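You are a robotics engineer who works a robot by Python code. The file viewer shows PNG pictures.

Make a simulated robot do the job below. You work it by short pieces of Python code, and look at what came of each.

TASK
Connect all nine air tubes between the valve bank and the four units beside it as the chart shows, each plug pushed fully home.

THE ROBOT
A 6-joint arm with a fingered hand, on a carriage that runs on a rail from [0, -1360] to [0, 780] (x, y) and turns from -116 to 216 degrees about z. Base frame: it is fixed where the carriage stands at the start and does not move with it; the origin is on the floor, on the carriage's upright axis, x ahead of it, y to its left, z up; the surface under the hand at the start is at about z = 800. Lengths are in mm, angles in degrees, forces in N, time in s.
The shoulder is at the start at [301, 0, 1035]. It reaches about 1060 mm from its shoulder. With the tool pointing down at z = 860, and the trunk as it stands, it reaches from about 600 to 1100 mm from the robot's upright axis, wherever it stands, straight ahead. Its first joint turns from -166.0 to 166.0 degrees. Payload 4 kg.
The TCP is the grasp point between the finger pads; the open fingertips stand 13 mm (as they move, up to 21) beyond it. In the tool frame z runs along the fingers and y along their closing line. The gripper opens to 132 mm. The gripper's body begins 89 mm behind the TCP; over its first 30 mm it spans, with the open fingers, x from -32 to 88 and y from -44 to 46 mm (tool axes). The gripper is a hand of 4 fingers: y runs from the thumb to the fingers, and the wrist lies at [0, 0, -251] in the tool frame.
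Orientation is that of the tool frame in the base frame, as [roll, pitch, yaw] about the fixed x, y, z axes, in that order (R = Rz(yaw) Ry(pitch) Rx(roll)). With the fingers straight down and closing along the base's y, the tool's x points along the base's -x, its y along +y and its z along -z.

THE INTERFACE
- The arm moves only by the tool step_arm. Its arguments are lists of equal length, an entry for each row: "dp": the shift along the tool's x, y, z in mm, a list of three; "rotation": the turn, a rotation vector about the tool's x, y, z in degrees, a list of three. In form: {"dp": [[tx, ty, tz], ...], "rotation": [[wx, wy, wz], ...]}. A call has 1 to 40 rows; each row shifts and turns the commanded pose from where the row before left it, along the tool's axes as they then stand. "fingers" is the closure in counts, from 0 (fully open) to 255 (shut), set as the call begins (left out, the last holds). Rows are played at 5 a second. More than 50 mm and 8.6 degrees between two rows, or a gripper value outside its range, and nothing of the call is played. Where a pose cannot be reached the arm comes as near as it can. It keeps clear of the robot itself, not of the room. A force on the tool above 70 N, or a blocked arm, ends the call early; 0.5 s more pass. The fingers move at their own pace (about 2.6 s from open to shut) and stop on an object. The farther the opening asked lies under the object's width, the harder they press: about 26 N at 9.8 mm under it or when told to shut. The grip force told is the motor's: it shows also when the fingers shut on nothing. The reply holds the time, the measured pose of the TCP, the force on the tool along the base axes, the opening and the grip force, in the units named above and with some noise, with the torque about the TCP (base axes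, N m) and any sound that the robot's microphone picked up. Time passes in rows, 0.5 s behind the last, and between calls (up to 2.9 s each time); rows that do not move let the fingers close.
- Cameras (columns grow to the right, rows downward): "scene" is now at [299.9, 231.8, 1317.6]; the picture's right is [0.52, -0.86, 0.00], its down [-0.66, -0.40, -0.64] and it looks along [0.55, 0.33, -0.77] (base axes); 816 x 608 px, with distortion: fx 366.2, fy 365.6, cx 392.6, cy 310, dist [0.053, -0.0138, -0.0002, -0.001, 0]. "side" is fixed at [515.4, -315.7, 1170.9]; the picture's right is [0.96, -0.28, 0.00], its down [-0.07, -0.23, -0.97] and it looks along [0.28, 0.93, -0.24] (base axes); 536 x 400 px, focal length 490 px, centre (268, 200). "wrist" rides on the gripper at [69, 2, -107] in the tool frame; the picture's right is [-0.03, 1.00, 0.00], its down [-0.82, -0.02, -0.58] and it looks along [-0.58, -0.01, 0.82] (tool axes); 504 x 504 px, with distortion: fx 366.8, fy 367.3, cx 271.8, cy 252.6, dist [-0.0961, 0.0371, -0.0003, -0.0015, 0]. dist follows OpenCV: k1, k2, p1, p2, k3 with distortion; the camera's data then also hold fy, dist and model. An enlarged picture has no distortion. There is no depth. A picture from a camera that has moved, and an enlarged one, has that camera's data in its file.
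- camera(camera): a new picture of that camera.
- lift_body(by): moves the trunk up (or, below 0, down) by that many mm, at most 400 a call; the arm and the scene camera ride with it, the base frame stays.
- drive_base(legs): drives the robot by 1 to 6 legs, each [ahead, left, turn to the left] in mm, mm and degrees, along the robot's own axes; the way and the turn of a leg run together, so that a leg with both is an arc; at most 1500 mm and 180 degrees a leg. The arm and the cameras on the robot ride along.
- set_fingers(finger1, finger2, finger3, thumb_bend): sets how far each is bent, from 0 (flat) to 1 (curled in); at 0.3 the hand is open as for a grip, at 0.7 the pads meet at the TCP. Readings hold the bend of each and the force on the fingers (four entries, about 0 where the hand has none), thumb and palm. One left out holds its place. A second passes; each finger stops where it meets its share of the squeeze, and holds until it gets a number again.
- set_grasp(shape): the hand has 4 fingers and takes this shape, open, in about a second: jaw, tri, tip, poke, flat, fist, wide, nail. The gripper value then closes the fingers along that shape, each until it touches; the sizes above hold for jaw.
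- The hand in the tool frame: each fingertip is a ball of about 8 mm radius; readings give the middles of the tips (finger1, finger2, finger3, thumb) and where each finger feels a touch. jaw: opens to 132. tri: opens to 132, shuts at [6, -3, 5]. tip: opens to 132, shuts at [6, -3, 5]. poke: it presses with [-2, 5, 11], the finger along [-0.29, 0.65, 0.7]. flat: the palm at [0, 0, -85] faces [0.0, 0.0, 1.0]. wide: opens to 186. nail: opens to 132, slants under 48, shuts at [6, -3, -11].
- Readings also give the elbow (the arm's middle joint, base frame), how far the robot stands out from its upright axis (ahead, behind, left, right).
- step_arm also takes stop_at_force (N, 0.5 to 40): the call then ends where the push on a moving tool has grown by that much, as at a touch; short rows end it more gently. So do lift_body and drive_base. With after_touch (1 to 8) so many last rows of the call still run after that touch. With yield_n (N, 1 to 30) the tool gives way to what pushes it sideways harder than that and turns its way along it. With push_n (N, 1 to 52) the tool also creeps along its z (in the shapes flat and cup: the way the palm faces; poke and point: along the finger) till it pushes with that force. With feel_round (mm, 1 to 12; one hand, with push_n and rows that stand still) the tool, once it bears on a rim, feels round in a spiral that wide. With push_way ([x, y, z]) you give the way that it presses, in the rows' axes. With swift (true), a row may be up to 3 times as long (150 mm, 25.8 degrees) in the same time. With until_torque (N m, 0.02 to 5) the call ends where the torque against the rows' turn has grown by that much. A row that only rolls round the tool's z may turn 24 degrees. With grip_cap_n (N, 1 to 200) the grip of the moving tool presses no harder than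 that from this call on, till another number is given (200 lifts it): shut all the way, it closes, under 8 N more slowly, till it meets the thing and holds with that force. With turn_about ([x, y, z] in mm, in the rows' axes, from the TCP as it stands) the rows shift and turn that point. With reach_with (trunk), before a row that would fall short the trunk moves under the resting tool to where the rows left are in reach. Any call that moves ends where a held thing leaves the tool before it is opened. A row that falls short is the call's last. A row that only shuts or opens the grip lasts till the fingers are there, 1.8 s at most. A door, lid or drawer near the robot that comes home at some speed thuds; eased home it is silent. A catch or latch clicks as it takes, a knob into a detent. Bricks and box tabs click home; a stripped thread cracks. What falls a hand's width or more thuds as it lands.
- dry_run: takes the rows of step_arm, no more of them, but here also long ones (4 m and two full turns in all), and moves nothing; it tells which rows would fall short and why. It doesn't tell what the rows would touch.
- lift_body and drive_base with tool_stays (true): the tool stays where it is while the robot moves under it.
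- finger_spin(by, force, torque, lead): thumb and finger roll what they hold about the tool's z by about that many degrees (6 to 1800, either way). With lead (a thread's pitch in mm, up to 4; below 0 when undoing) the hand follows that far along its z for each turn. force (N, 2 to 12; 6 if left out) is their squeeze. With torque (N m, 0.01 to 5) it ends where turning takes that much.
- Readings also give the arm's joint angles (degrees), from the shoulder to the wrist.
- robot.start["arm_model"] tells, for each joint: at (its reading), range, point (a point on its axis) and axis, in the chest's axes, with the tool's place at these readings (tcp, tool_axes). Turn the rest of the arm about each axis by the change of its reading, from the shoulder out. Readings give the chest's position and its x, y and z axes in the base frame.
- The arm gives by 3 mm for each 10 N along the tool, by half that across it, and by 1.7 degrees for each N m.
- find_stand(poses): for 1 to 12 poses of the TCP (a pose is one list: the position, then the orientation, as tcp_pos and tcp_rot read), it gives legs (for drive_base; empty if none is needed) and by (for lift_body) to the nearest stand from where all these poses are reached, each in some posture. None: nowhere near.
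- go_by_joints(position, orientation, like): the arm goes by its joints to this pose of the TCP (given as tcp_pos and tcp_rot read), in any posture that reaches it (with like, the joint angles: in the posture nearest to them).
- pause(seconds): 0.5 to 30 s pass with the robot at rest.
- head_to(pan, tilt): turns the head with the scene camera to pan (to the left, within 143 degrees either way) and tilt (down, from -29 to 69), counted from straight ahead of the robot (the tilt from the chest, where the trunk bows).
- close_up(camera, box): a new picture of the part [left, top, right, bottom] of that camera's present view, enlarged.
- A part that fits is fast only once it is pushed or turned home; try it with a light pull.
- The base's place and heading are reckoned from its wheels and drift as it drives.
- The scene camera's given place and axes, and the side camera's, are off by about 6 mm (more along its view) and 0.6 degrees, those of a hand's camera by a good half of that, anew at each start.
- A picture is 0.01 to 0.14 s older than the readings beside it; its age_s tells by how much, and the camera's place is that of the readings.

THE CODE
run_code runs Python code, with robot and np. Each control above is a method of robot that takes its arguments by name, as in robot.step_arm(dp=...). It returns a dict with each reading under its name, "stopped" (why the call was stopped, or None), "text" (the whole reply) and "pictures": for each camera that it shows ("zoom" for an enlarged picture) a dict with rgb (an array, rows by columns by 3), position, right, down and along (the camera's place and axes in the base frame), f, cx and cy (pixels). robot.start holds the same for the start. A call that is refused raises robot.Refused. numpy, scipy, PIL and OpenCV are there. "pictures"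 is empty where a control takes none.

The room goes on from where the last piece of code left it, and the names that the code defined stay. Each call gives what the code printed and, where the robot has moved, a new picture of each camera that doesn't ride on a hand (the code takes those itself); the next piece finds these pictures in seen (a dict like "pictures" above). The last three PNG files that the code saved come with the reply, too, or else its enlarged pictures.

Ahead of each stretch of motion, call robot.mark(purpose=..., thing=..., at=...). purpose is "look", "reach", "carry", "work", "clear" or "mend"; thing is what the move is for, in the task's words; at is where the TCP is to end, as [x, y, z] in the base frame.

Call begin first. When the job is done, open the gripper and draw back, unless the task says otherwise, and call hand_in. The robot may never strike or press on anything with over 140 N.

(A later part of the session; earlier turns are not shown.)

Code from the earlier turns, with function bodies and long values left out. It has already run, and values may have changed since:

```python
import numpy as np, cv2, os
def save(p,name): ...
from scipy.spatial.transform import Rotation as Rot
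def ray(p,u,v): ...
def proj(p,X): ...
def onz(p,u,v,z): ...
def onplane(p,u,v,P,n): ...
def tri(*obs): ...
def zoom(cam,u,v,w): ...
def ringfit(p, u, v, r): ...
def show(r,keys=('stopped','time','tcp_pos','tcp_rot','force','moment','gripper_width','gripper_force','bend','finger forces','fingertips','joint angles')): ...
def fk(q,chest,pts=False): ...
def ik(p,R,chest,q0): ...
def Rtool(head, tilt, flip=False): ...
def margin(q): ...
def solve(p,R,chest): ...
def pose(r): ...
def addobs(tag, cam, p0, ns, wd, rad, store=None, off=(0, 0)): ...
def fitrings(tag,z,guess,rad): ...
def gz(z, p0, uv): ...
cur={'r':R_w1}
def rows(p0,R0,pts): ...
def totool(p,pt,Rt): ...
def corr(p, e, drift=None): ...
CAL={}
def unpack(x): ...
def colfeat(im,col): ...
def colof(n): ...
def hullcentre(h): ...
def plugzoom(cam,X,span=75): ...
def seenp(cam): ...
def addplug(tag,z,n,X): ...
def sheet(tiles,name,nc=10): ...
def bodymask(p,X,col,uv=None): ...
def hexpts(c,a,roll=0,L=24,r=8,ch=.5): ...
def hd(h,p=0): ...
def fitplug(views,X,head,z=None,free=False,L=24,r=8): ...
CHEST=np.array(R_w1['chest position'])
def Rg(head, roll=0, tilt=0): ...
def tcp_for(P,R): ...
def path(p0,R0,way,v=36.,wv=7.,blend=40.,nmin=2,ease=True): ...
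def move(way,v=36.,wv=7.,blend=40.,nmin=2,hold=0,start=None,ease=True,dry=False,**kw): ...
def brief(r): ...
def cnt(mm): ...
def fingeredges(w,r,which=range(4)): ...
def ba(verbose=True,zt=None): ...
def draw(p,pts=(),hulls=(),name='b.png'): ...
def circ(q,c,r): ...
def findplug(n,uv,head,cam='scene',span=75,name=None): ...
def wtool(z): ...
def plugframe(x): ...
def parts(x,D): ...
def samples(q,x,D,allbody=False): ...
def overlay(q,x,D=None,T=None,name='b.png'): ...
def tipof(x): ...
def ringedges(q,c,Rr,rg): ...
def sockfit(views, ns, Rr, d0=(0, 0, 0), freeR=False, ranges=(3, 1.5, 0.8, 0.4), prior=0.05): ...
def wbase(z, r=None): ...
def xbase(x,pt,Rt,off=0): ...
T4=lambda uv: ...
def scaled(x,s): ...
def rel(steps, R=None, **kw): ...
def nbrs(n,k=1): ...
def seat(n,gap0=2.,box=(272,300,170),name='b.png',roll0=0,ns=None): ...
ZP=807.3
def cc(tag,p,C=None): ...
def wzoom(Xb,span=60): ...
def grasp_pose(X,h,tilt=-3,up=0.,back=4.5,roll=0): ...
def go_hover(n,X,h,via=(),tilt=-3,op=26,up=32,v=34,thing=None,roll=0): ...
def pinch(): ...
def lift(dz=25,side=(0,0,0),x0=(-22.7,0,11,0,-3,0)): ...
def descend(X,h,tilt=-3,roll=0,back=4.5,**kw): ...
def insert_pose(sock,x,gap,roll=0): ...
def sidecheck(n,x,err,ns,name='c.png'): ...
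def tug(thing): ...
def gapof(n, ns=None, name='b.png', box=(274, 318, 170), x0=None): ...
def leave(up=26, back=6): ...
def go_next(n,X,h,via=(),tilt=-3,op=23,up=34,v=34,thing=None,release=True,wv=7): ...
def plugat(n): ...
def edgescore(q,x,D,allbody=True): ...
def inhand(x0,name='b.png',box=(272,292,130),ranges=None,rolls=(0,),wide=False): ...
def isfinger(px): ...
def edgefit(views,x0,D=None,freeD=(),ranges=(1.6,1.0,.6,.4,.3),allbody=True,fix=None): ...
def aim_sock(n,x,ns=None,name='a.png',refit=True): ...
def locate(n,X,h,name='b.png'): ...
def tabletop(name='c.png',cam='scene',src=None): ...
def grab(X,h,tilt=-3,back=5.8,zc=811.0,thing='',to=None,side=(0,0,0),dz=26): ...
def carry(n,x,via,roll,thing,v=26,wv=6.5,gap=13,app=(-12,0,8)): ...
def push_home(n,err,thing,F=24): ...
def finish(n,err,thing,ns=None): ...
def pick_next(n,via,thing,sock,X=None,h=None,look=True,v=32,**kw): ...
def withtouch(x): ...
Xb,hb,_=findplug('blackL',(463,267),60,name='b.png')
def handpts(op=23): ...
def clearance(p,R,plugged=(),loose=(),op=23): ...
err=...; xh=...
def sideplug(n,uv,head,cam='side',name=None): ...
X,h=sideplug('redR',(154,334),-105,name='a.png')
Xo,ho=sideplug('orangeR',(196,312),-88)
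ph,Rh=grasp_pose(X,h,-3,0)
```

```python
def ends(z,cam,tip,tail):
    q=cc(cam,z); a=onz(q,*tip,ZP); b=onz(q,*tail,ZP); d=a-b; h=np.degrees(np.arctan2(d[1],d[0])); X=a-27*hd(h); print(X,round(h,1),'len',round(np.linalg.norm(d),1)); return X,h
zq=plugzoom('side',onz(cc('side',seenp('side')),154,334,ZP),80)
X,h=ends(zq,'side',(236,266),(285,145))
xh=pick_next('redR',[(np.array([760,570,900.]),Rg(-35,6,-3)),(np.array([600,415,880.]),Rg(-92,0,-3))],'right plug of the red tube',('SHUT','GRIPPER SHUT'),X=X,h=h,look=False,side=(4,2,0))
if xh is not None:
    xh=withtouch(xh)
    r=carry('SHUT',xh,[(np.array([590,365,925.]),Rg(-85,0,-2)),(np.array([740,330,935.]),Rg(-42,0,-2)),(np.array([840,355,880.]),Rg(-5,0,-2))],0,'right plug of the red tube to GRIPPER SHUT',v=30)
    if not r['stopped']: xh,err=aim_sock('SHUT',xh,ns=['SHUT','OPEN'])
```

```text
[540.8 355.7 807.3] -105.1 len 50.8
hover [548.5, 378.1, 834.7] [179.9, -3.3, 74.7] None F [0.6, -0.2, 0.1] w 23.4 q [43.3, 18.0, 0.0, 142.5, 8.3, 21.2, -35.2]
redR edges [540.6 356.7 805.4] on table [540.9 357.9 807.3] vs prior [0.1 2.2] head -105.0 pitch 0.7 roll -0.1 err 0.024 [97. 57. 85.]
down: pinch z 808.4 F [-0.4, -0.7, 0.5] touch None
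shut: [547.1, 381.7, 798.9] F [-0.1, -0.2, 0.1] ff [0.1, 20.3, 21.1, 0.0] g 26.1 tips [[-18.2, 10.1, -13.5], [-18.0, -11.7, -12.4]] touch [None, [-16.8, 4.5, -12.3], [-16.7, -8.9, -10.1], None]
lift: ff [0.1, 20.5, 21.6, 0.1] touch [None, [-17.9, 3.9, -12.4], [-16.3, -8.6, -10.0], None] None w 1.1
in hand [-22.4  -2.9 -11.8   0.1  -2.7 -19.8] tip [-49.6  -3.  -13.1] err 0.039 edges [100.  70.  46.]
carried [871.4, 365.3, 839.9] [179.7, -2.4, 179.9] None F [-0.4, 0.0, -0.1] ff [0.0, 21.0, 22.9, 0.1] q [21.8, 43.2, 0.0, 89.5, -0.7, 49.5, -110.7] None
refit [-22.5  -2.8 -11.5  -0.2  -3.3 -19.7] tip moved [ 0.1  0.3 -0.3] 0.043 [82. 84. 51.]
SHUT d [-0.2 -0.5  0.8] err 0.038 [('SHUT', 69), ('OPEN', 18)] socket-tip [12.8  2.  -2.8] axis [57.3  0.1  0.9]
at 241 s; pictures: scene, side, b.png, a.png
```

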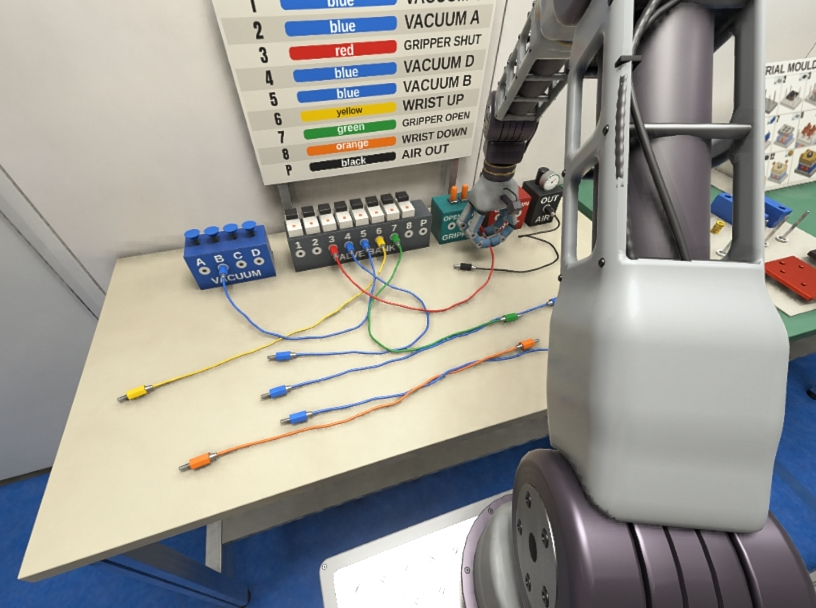

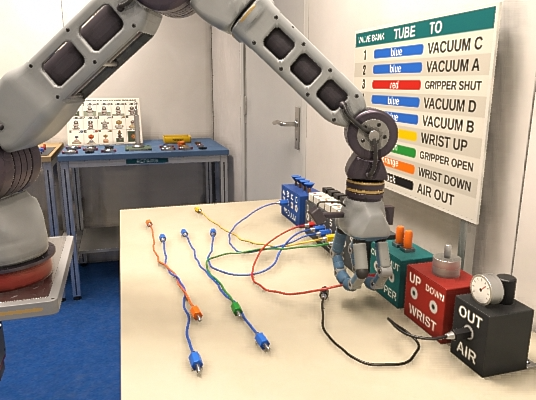

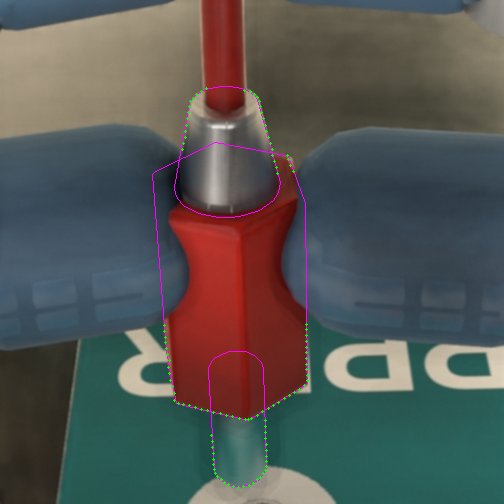

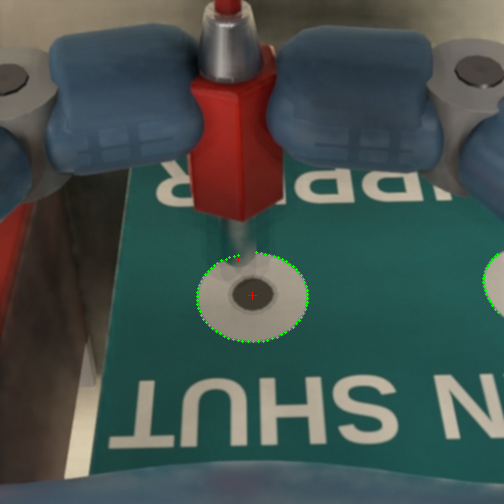

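```python
def finish(n,err,thing,ns=None):
    r=push_home(n,err,'push home: '+thing); cur['good']=False
    if not cur['snap']:
        g=gapof(n,ns,name='c.png')
        if g<7 and r['stopped']:
            r=rel([[1.3,0,0]]*9,stop_at_force=25); cur['snap']='snap' in str(r.get('heard')); print('again',r['tcp_pos'],r['force'],r.get('heard'),(r['stopped'] or '')[:18])
    if cur['snap']:
        r=tug(thing); cur['good']=r['mean force'][0]>2.5
    cur['thing']=thing; g=gapof(n,ns,name='c.png'); cur['good']=cur['good'] and g<1.6; return g
def rollfor(x,sg,base=18): return sg*(base+max(0,-6.2-x[2])*1.4)
finish('SHUT',err,'red plug in GRIPPER SHUT',['SHUT'])
if cur['good']:
    xh=pick_next('orangeL',[(np.array([770,560,905.]),Rg(28,0,-3)),(np.array([600,880,885.]),Rg(85,0,-3))],'left plug of the orange tube',('8','valve port 8'),side=(3,-3,0),v=38)
    save(seenp('wrist'),'a.png')
```

```text
push: adv [28.7  2.  -3.6] want 28.1 F [-3.2, 1.2, 1.9] heard snap stop stopped in row 16: ff [0.1, 22.1, 23.2, 0.0, 0.0, 0.0]
tug: moved [-0.5 -0.2  0.5] F [5.11, 0.29, -0.01] heard None
SHUT gap 0.4 d [ 0.6 -0.2 -0.3] 0.003
orangeL [567.7 946.5 807.3] head 94.8 err 0.37
hover [569.8, 921.9, 833.3] [179.8, -3.2, -85.2] None F [0.1, -0.2, -0.8] w 24.0 q [-51.6, 26.4, 0.0, 125.3, -4.0, 30.7, -129.2]
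orangeL edges [568.7 945.  809.2] on table [568.6 946.2 807.3] vs prior [ 0.9 -0.3] head 95.2 pitch -3.0 roll 0.8 err 0.059 [71. 53. 62.]
down: pinch z 811.4 F [-0.5, 0.2, 0.4] touch None
shut: [570.1, 921.3, 802.2] F [0.0, -0.7, 1.5] ff [0.1, 7.3, 7.5, 0.0] g 11.0 tips [[-18.3, 11.4, -11.0], [-17.0, -11.7, -11.4]] touch [None, [-18.1, 7.1, -7.2], [-17.0, -7.0, -7.0], None]
lift: ff [0.0, 15.9, 15.7, 0.0] touch [None, [-18.0, 7.2, -6.5], [-16.8, -6.5, -6.0], None] None w 0.0
in hand [-26.   -0.1  -5.3  -0.2  -2.5   0. ] tip [-53.2   0.   -6.6] err 0.048 edges [100.  50.  41.]
at 258 s; pictures: scene, side, c.png, b.png, a.png
```

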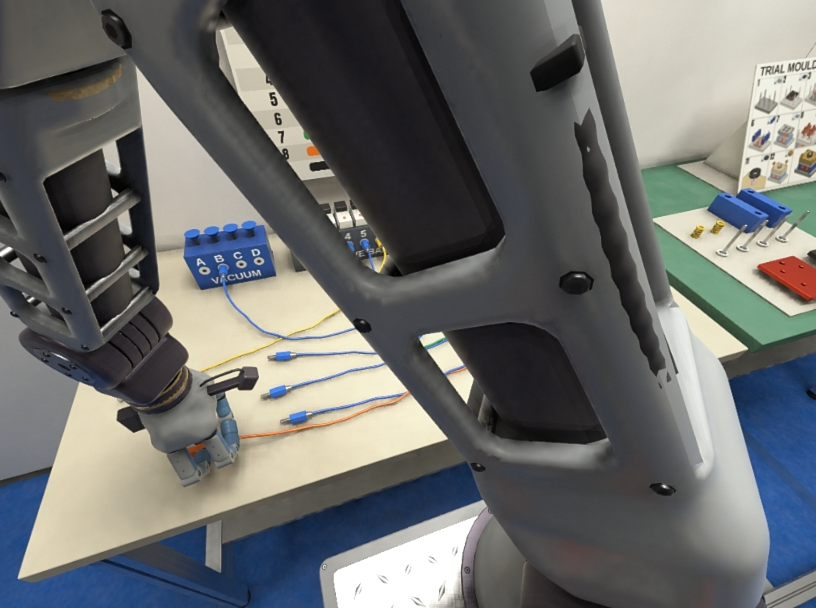

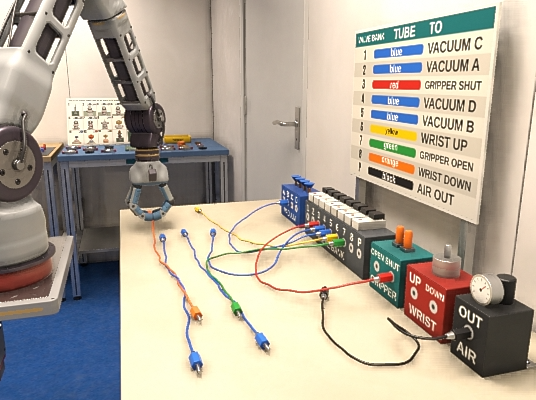

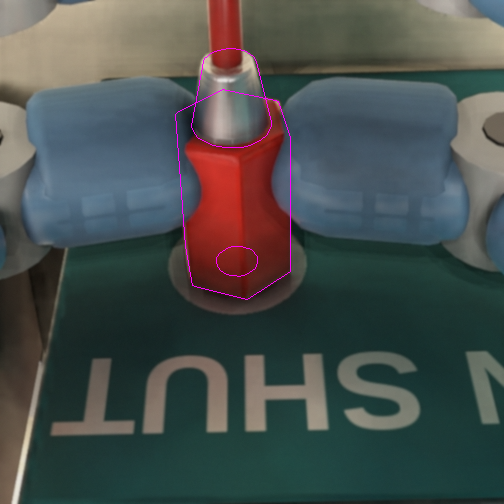

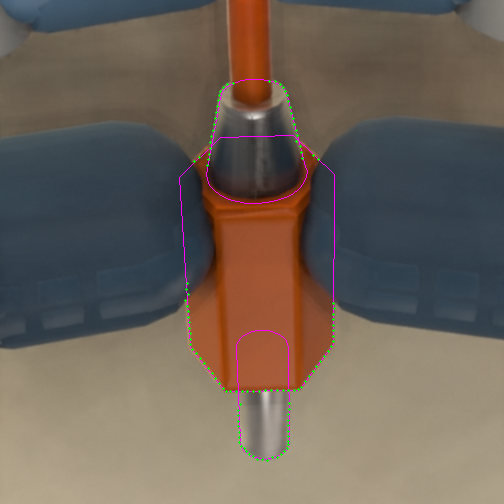

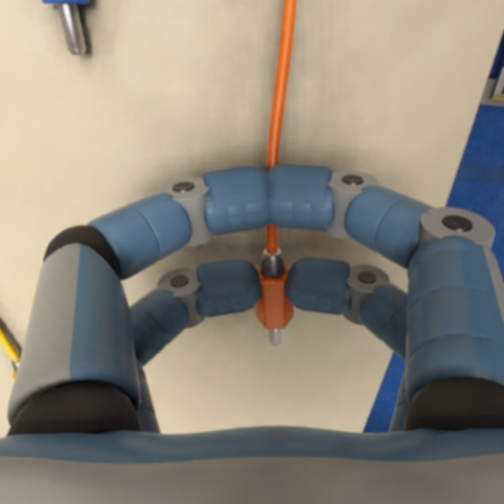

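```python
xh=withtouch(xh); ro_=rollfor(xh,-1)
r=carry('8',xh,[(np.array([612,850,930.]),Rg(76,-2,-2)),(np.array([760,635,940.]),Rg(28,-11,-2)),(np.array([845,523,885.]),Rg(3,ro_,-2))],ro_,'left plug of the orange tube to valve port 8',v=32)
if not r['stopped']: xh,err=aim_sock('8',xh,ns=['8','P'])
tabletop()
```

```text
carried [870.1, 519.1, 840.9] [162.3, -2.5, -179.3] None F [0.2, -0.7, 0.4] ff [0.0, 23.4, 23.7, 0.1] q [14.8, 41.5, 0.0, 95.1, 21.0, 52.3, -118.8] None
refit [-25.8  -0.1  -5.9  -0.2  -2.5   0.6] tip moved [-0.4  0.  -0. ] 0.062 [74. 40. 77.]
8 d [ 0.3 -0.3 -0.1] err 0.002 [('8', 72), ('P', 72)] socket-tip [11.3 -0.2  1.8] axis [57.3  0.1 -0.1]
at 262 s; pictures: scene, side, b.png, a.png, c.png
```

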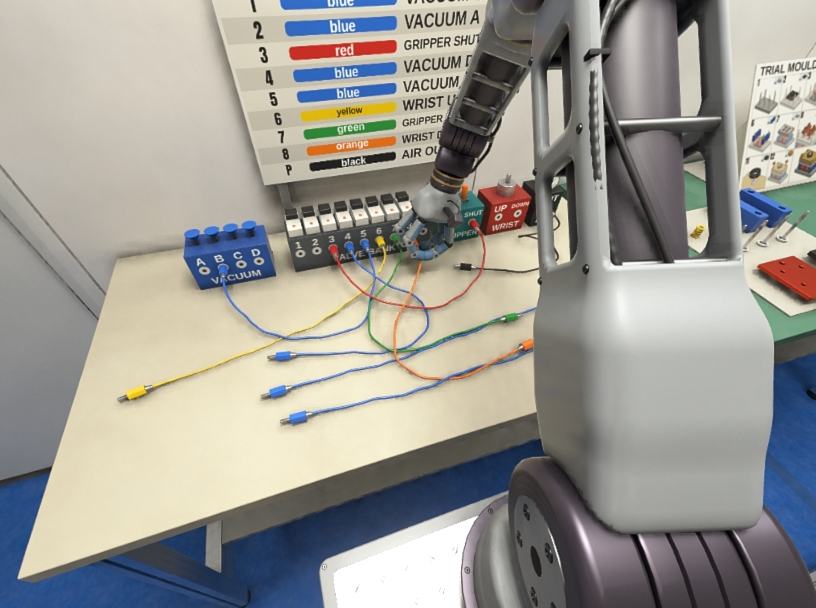

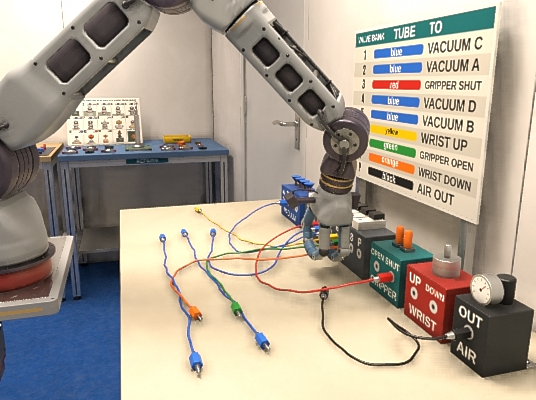

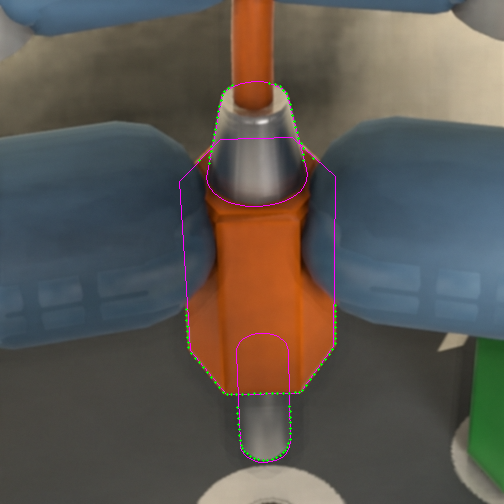

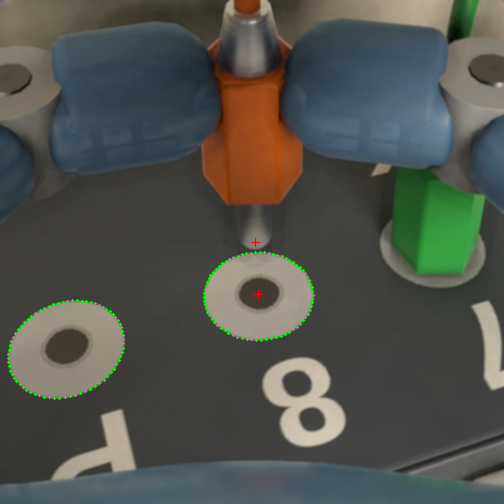

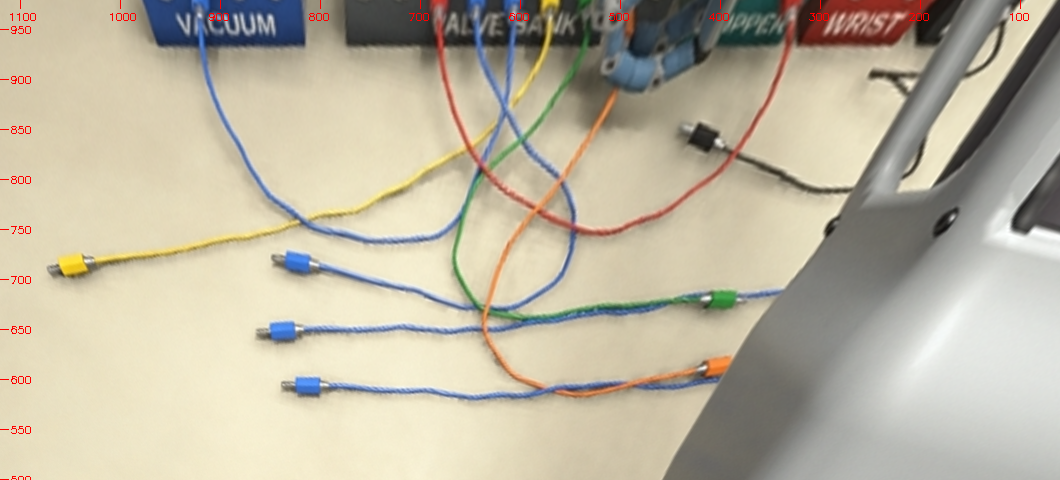

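```python
finish('8',err,'orange plug in valve port 8',['8','P'])
if cur['good']:
    X=np.array([836.6,419.5,ZP]); h=63
    X,h=go_next('blackL',X,h,via=[(np.array([838,440,878.]),Rg(35,-6,-5))],tilt=-8,thing='left plug of the black tube',v=26,up=40)
    print(cur['ok'],clearance(*grasp_pose(X,h,-8,.5,5.8),plugged=['8','SHUT']))
    save(seenp('wrist'),'a.png')
```

```text
push: adv [28.1  2.1  2.7] want 26.6 F [0.9, -0.3, -1.3] heard snap stop stopped in row 17: ff [0.0, 26.3, 26.4, 0.0, 0.0, 0.0]
tug: moved [-0.1 -2.1  0.5] F [7.13, 0.87, -2.54] heard None
8 gap -0.2 d [ 0.3 -0.1 -0. ] 0.028
hover [824.0, 397.3, 841.5] [-179.7, -7.6, -117.3] None F [0.0, 0.0, -0.1] w 23.5 q [17.3, 36.8, 0.0, 102.6, -11.4, 42.2, -160.9]
blackL edges [837.8 418.4 804.3] on table [837.  417.  807.3] vs prior [ 0.4 -2.5] head 63.7 pitch 0.8 roll 0.5 err 0.022 [100.  82.  79.]
True {'SHUT': 16.8}
at 273 s; pictures: scene, side, c.png, b.png, a.png
```

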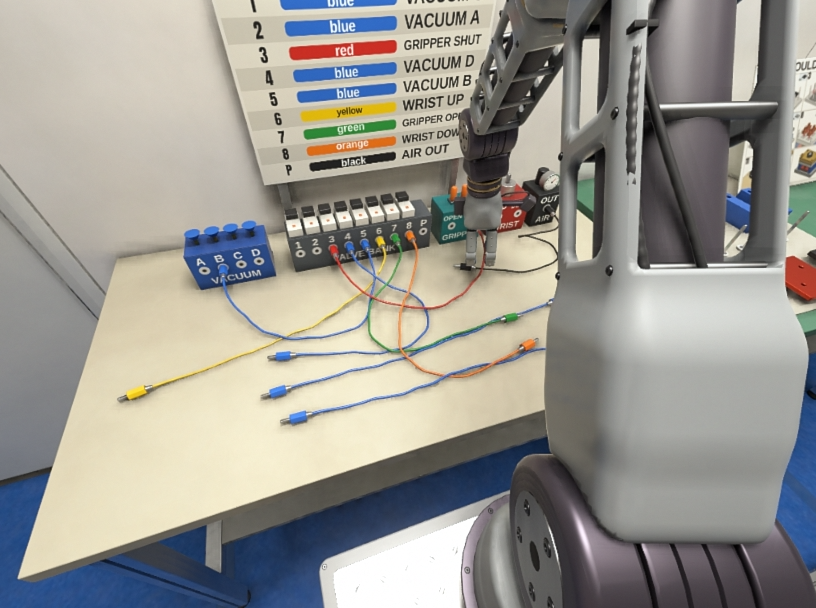

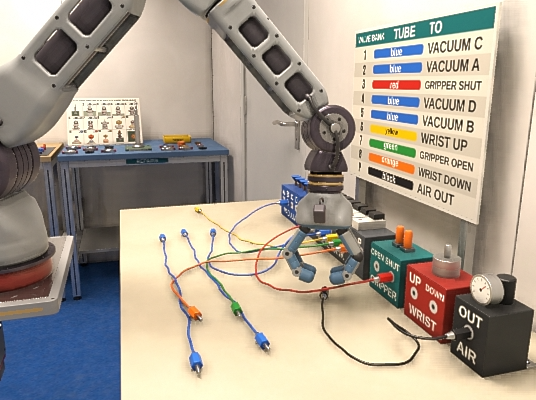

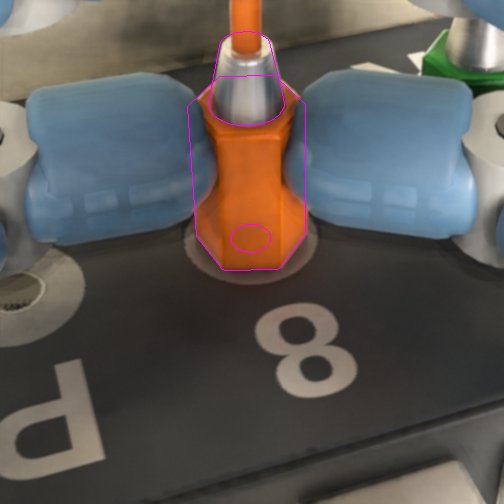

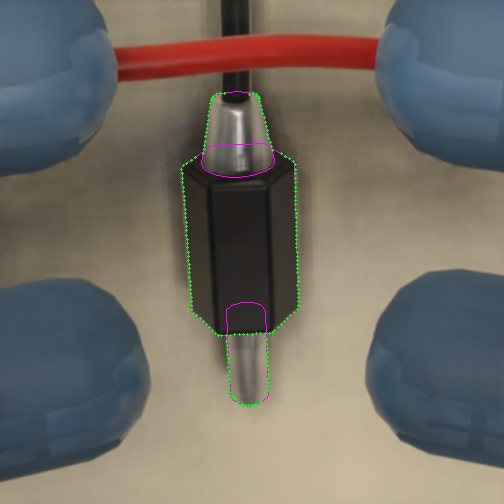

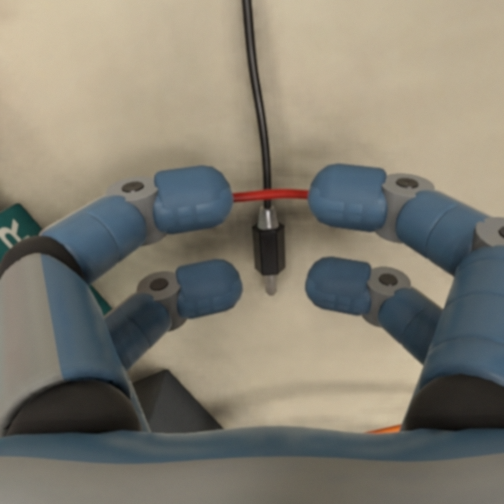

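```python
xh=grab(X,h,tilt=-8,back=4.8,zc=810.8,thing='left plug of the black tube to valve port P',to=[870,485,842],side=(2,5,0),dz=24)
save(seenp('wrist'),'a.png'); pt,Rt=pose(cur['r']); save(plugzoom('side',pt,150),'c.png')
```

```text
down: pinch z 810.7 F [-0.3, -0.5, 0.6] touch None
shut: [826.5, 396.4, 803.3] F [0.2, -1.4, 0.4] ff [0.0, 3.4, 3.6, 0.0] g 4.8 tips [[-17.4, 13.3, -10.7], [-18.5, -12.5, -10.7]] touch [None, [-19.2, 7.6, -7.6], [-19.1, -8.8, -7.9], None]
at 277 s; pictures: scene, side, a.png, c.png
```

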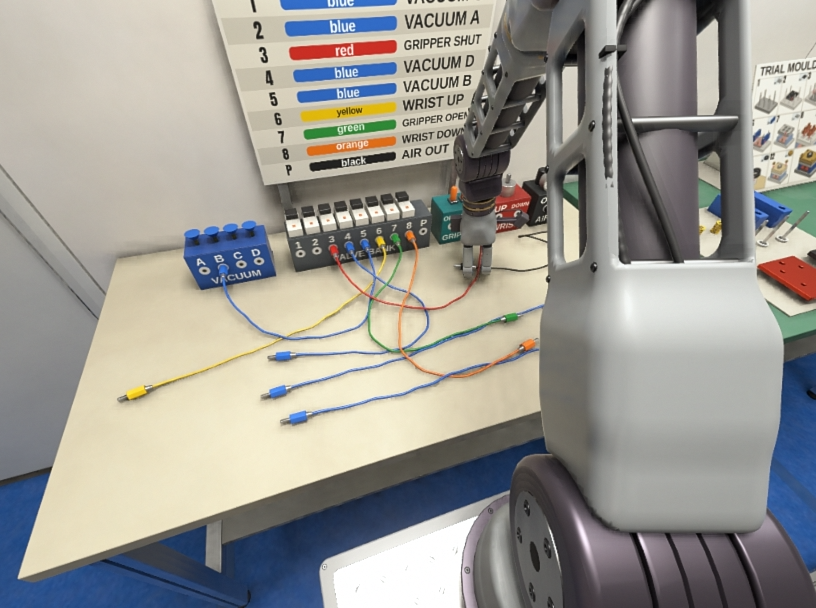

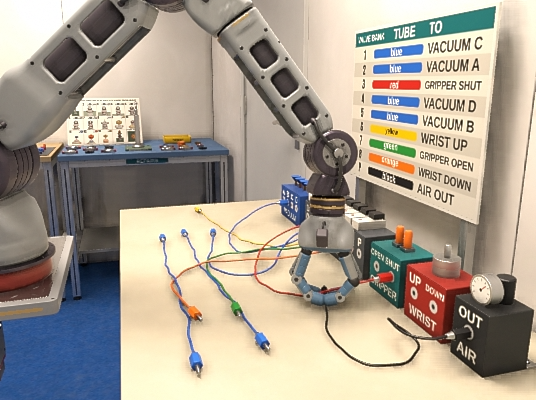

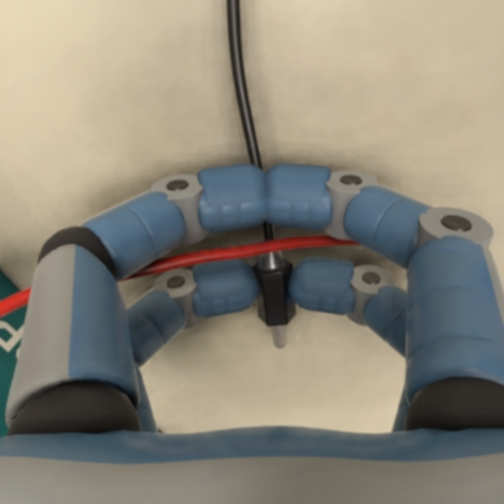

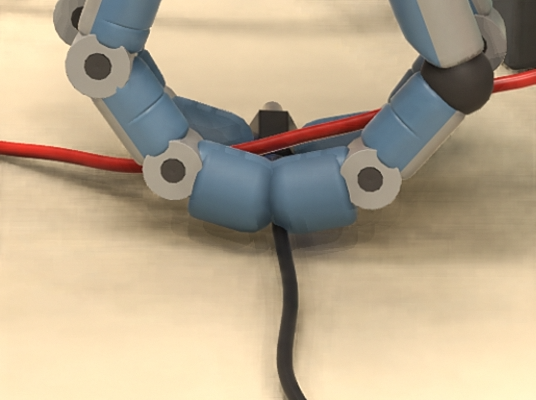

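```python
robot.mark(purpose='carry',thing='left plug of the black tube to valve port P',at=[870,485,842])
r=rel([[0,0,0],[0,0,0],[0,0,3],[0,1,6],[1,2,8],[1,2,7]]); brief(r)
xh=inhand((-23,0,-7,0,-4,0)); save(seenp('wrist'),'a.png')
```

```text
t 278.7 stop None tcp [829.5, 403.4, 826.5] [-179.9, -8.2, -116.1] F [-1.2, -0.1, 0.6] M [0.02, -0.02, 0.0] w 0.0 12.0
  ff [0.0, 7.8, 7.8, 0.0, 0.0, 0.1] tips [[17.5, 2.4, -9.8], [-18.0, 11.6, -11.4], [-18.5, -12.5, -10.7], [17.6, -6.1, -11.4]] q [16.3, 38.8, 0.0, 101.9, -12.3, 41.5, -160.3]
   touch : [None, [-17.9, 6.7, -6.1], [-14.7, -7.9, -4.7], None]
in hand [-22.4  -0.1  -5.5  -2.9  -6.6   0.5] tip [-49.5   1.3  -8.7] err 0.035 edges [100.  61.  49.]
at 279 s; pictures: scene, side, b.png, a.png
```

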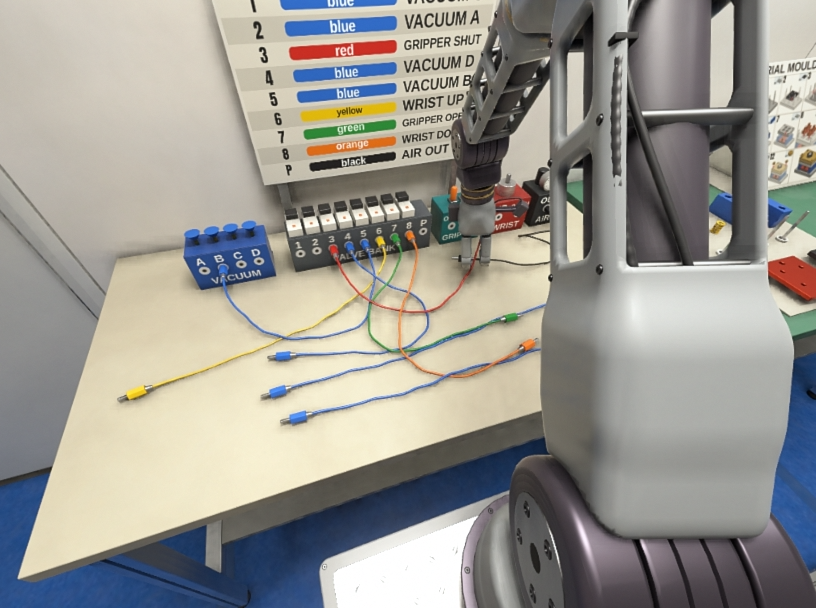

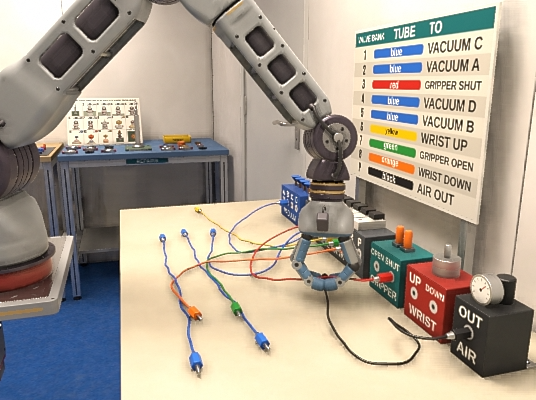

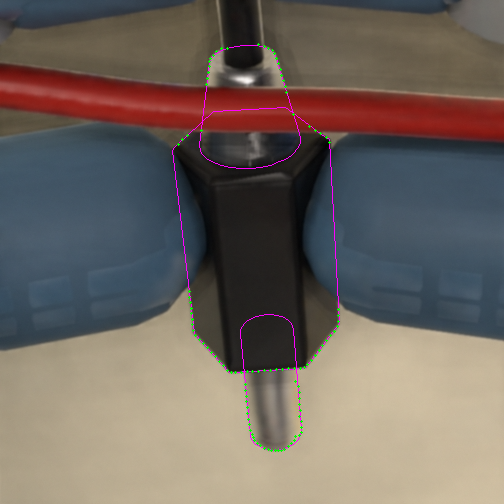

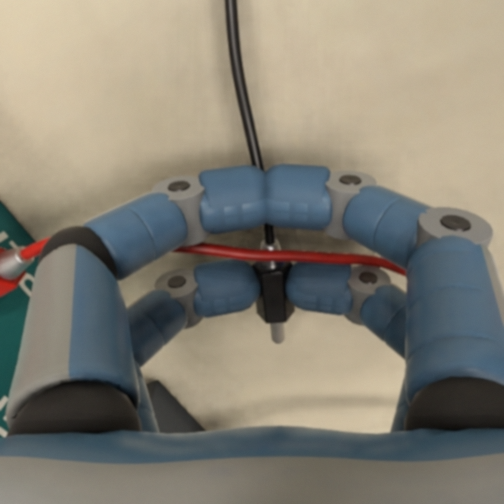

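```python
def insert_pose(sock,x,gap,roll=0):
    tip,_=tipof(x); x2=np.array(x,float); x2[4]=max(x2[4],-3.5); a=tipof(x2)[1]
    R=Rg(0,roll,-2); ab=R@a; v=np.cross(ab,[1,0,0])
    R=Rot.from_rotvec(v/max(np.linalg.norm(v),1e-9)*np.arcsin(np.linalg.norm(v))).as_matrix()@R
    return np.array(sock)-[gap,0,0]-R@tip,R
r=carry('P',xh,[(np.array([836,440,856.]),Rg(35,-8,-5))],-17,'left plug of the black tube to valve port P',v=18,wv=6,app=(-10,-3,7))
if not r['stopped']:
    xh=inhand(xh); xh,err=aim_sock('P',xh,ns=['P'],refit=False)
print(r['touch']); save(zoom('scene',430,255,180),'c.png')
```

```text
carried [871.7, 485.0, 840.8] [162.9, -4.4, 178.1] None F [-0.2, -0.7, -1.4] ff [0.0, 9.5, 9.6, 0.1] q [17.5, 43.0, 0.0, 91.8, 18.7, 55.3, -116.4] None
in hand [-22.2  -0.3  -5.6  -2.   -6.3   0.8] tip [-49.3   0.6  -8.6] err 0.051 edges [82. 42. 79.]
P d [-0.4 -0.2 -0.3] err 0.005 [('P', 72)] socket-tip [12.7  2.1  1.6] axis [57.2 -1.9  2.2]
[None, [-17.3, 7.0, -5.9], [-16.5, -6.2, -5.1], None]
at 282 s; pictures: scene, side, b.png, a.png, c.png
```

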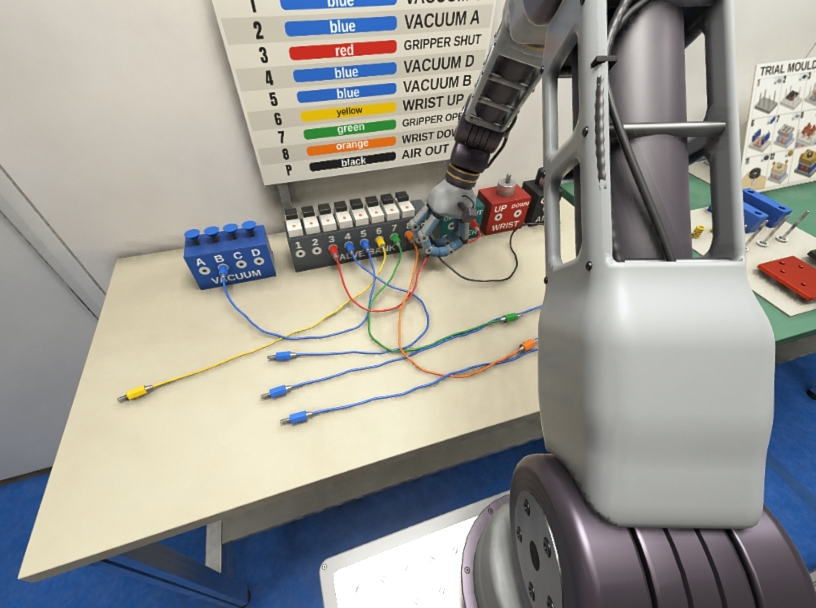

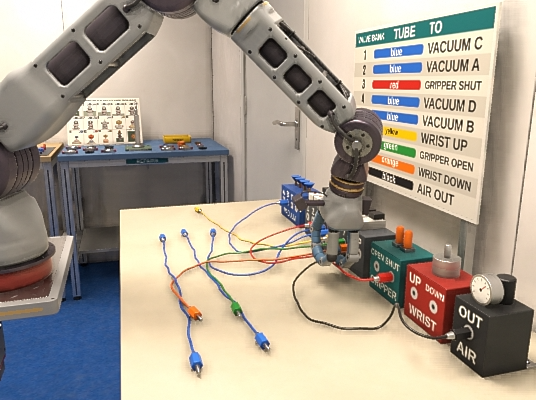

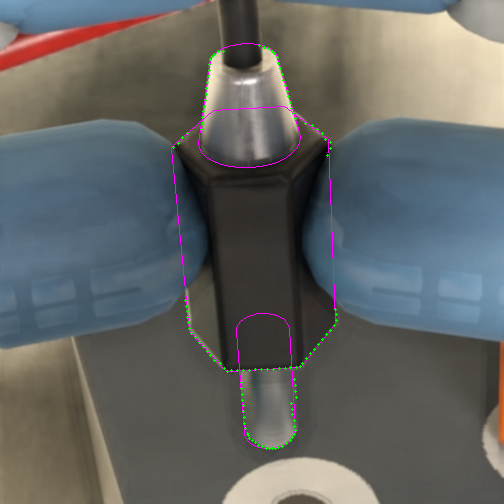

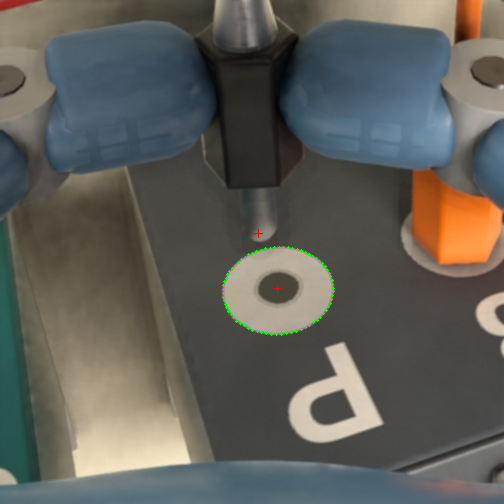

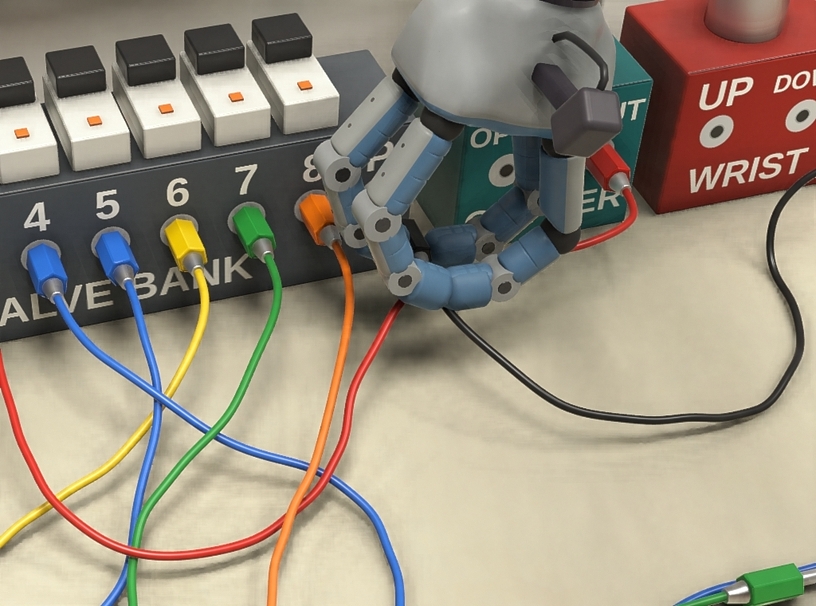

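```python
pt,Rt=pose(cur['r']); robot.mark(purpose='work',thing='put the black plug into valve port P',at=(pt+err+[8,0,0]).tolist())
first=err-[3.,0,0]
r=rel([first*.55,first*.45]+[[1.7,0,0.0]]*3+[[1.7,0,.1]]*4,stop_at_force=6); print('adv',np.array(r['tcp_pos'])-pt,r['force'],r['stopped'],r['finger forces'])
g=gapof('P',['P'],name='a.png')
if g<10.5:
    pt,Rt=pose(r); robot.mark(purpose='work',thing='firmer grip on the black plug in port P',at=(pt+[-2.5,0,-1.5]).tolist())
    r=rel([[0,0,0],[0,0,0],np.array([-2.5,0,0])+1.5*Rt[:,2]],fingers=cnt(21)); print(r['tcp_pos'],r['force'],r['gripper_width'],r['finger forces'])
    r=robot.step_arm(dp=[[0,0,0]]*8,rotation=[[0,0,0]]*8,fingers=255); cur['r']=r; brief(r)
    g=gapof('P',['P'],name='b.png')
```

```text
adv [20.4  2.8  2.1] [-2.6, -0.6, -1.2] None [0.0, 17.6, 17.7, 0.0, 0.0, 0.1]
P gap 9.4 d [ 0.8  0.4 -0.3] 0.013
[890.9, 487.9, 841.7] [-0.6, -0.4, 0.6] 21.6 [0.0, 0.3, 0.0, 0.0, 0.1, 0.1]
t 289.0 stop None tcp [890.8, 487.9, 841.7] [163.0, -4.3, 178.0] F [-0.6, -1.0, 0.3] M [0.01, -0.03, -0.04] w 0.2 26.0
  ff [0.1, 21.6, 21.5, 0.1, 0.0, 0.1] tips [[18.3, 4.0, -9.8], [-18.6, 12.2, -10.6], [-18.0, -12.4, -11.5], [18.5, -5.3, -9.7]] q [16.7, 44.7, 0.0, 88.2, 18.5, 57.0, -115.0]
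   mean force : [-0.22, -0.19, 0.2]
   touch : [None, [-15.3, 5.9, -4.8], [-14.9, -8.1, -4.7], None]
P gap 9.7 d [ 0.7 -0.3 -0.8] 0.005
at 289 s; pictures: scene, side, a.png, b.png
```

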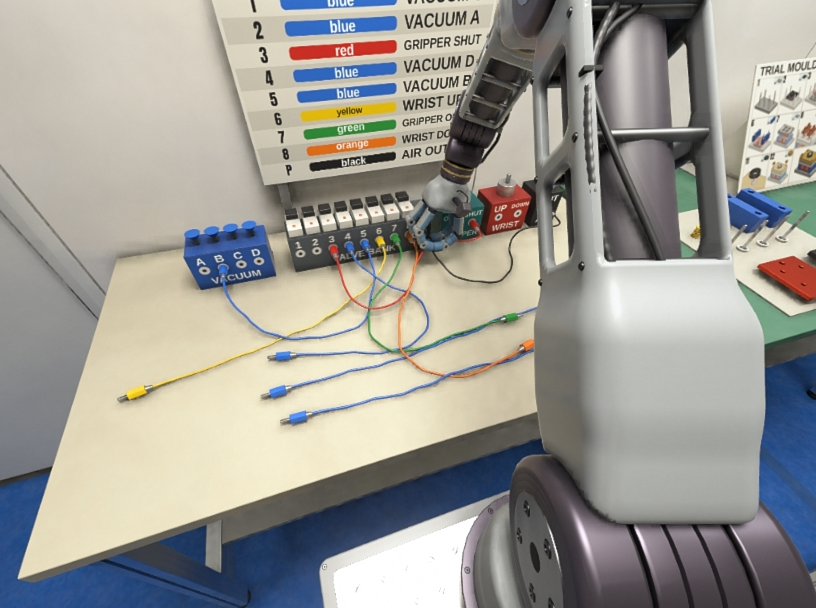

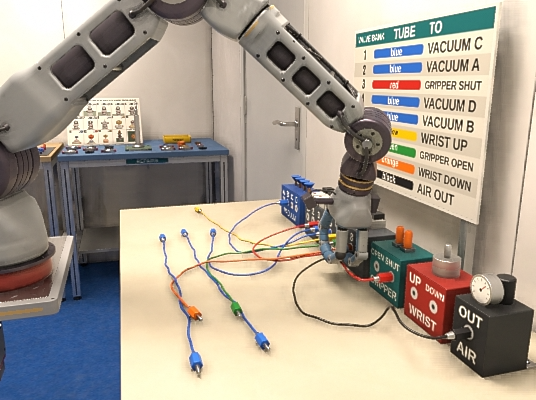

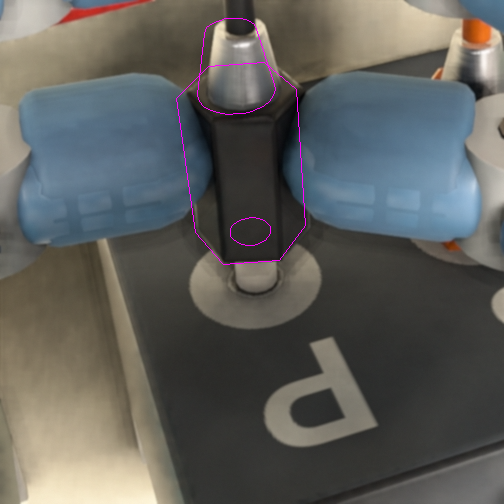

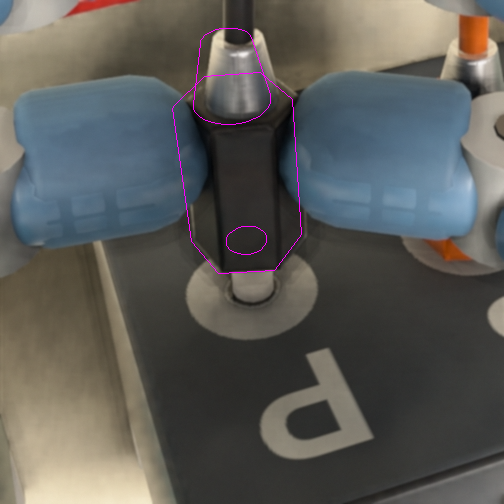

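```python
pt,Rt=pose(cur['r']); robot.mark(purpose='work',thing='push home: black plug in valve port P',at=(pt+[9.6,-.8,0]).tolist())
r=rel([[1.7,-.4,0]]*2+[[1.7,0,0]]*10,stop_at_force=20); print(np.array(r['tcp_pos'])-pt,r['force'],r.get('heard'),(r['stopped'] or '')[:18],r['finger forces'])
if r.get('heard'): tug('black plug in valve port P')
cur['thing']='black plug in valve port P'; gapof('P',['P'],name='b.png'); tabletop()
```

```text
[8.9 0.6 2.7] [-1.3, -0.1, 1.4] snap stopped in row 11: [0.0, 24.4, 24.0, 0.0, 0.0, 0.0]
tug: moved [ 0.   0.  -0.3] F [2.09, -0.65, 1.83] heard None
P gap 0.2 d [0.2 1.2 1. ] 0.002
at 293 s; pictures: scene, side, b.png, c.png
```

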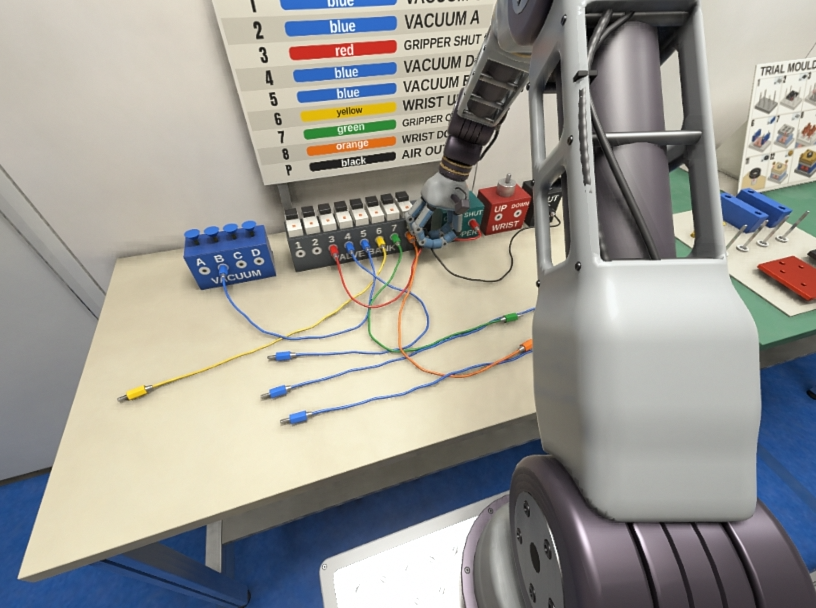

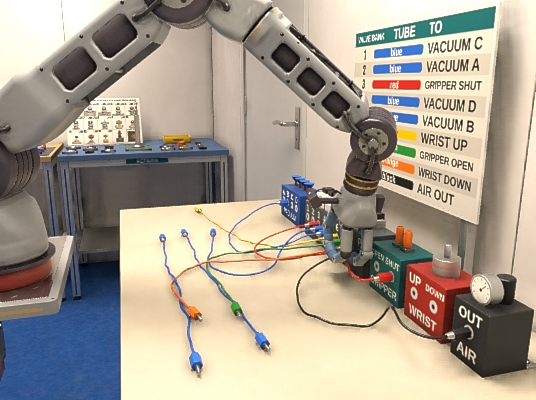

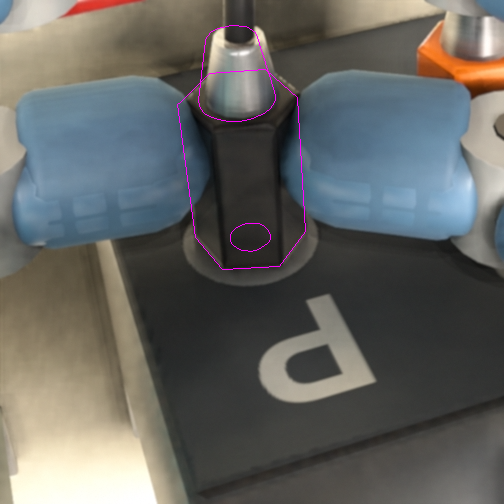

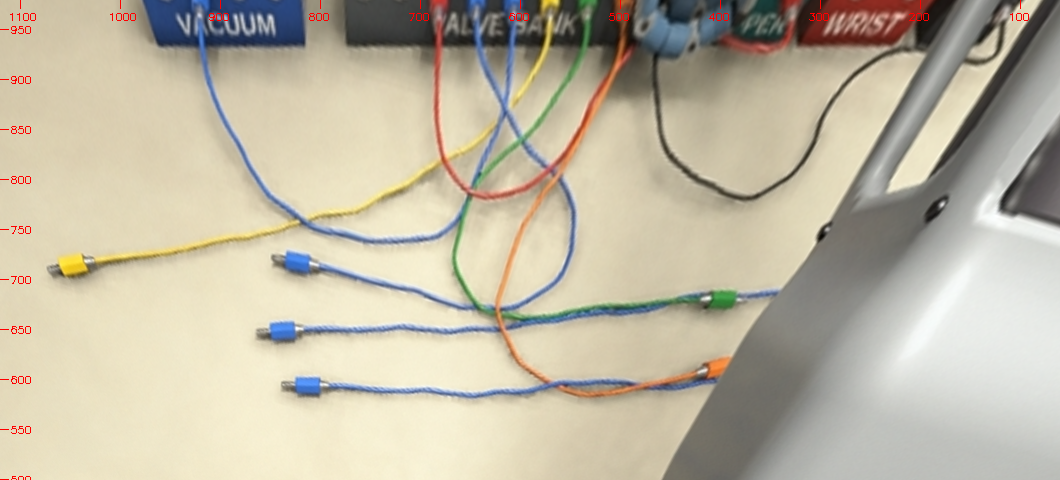

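```python
X,h,_=findplug('greenR',(510,318),-92,name='c.png')
X,h=go_next('greenR',X,h,via=[(np.array([760,450,885.]),Rg(-55,-5,-3))],thing='right plug of the green tube',v=30)
print(cur['ok'],clearance(*grasp_pose(X,h,-3,1.5,5.8),loose=[('orangeR',plugat('orangeR')),('b3R',plugat('b3R'))]))
save(seenp('wrist'),'a.png')
```

```text
greenR [676.2 402.  807.3] head -91.7 err 0.27
hover [675.6, 426.0, 834.9] [179.9, -3.2, 88.3] None F [0.5, -0.1, -0.1] w 23.4 q [26.1, 24.4, 0.0, 129.1, 6.5, 27.7, -29.7]
greenR edges [675.6 397.5 810.5] on table [675.5 395.3 807.3] vs prior [-0.6 -6.7] head -90.7 pitch 2.8 roll 10.6 err 0.045 [15. 15. 40.]
False {'orangeR': 12.4}
at 299 s; pictures: scene, side, c.png, b.png, a.png
```

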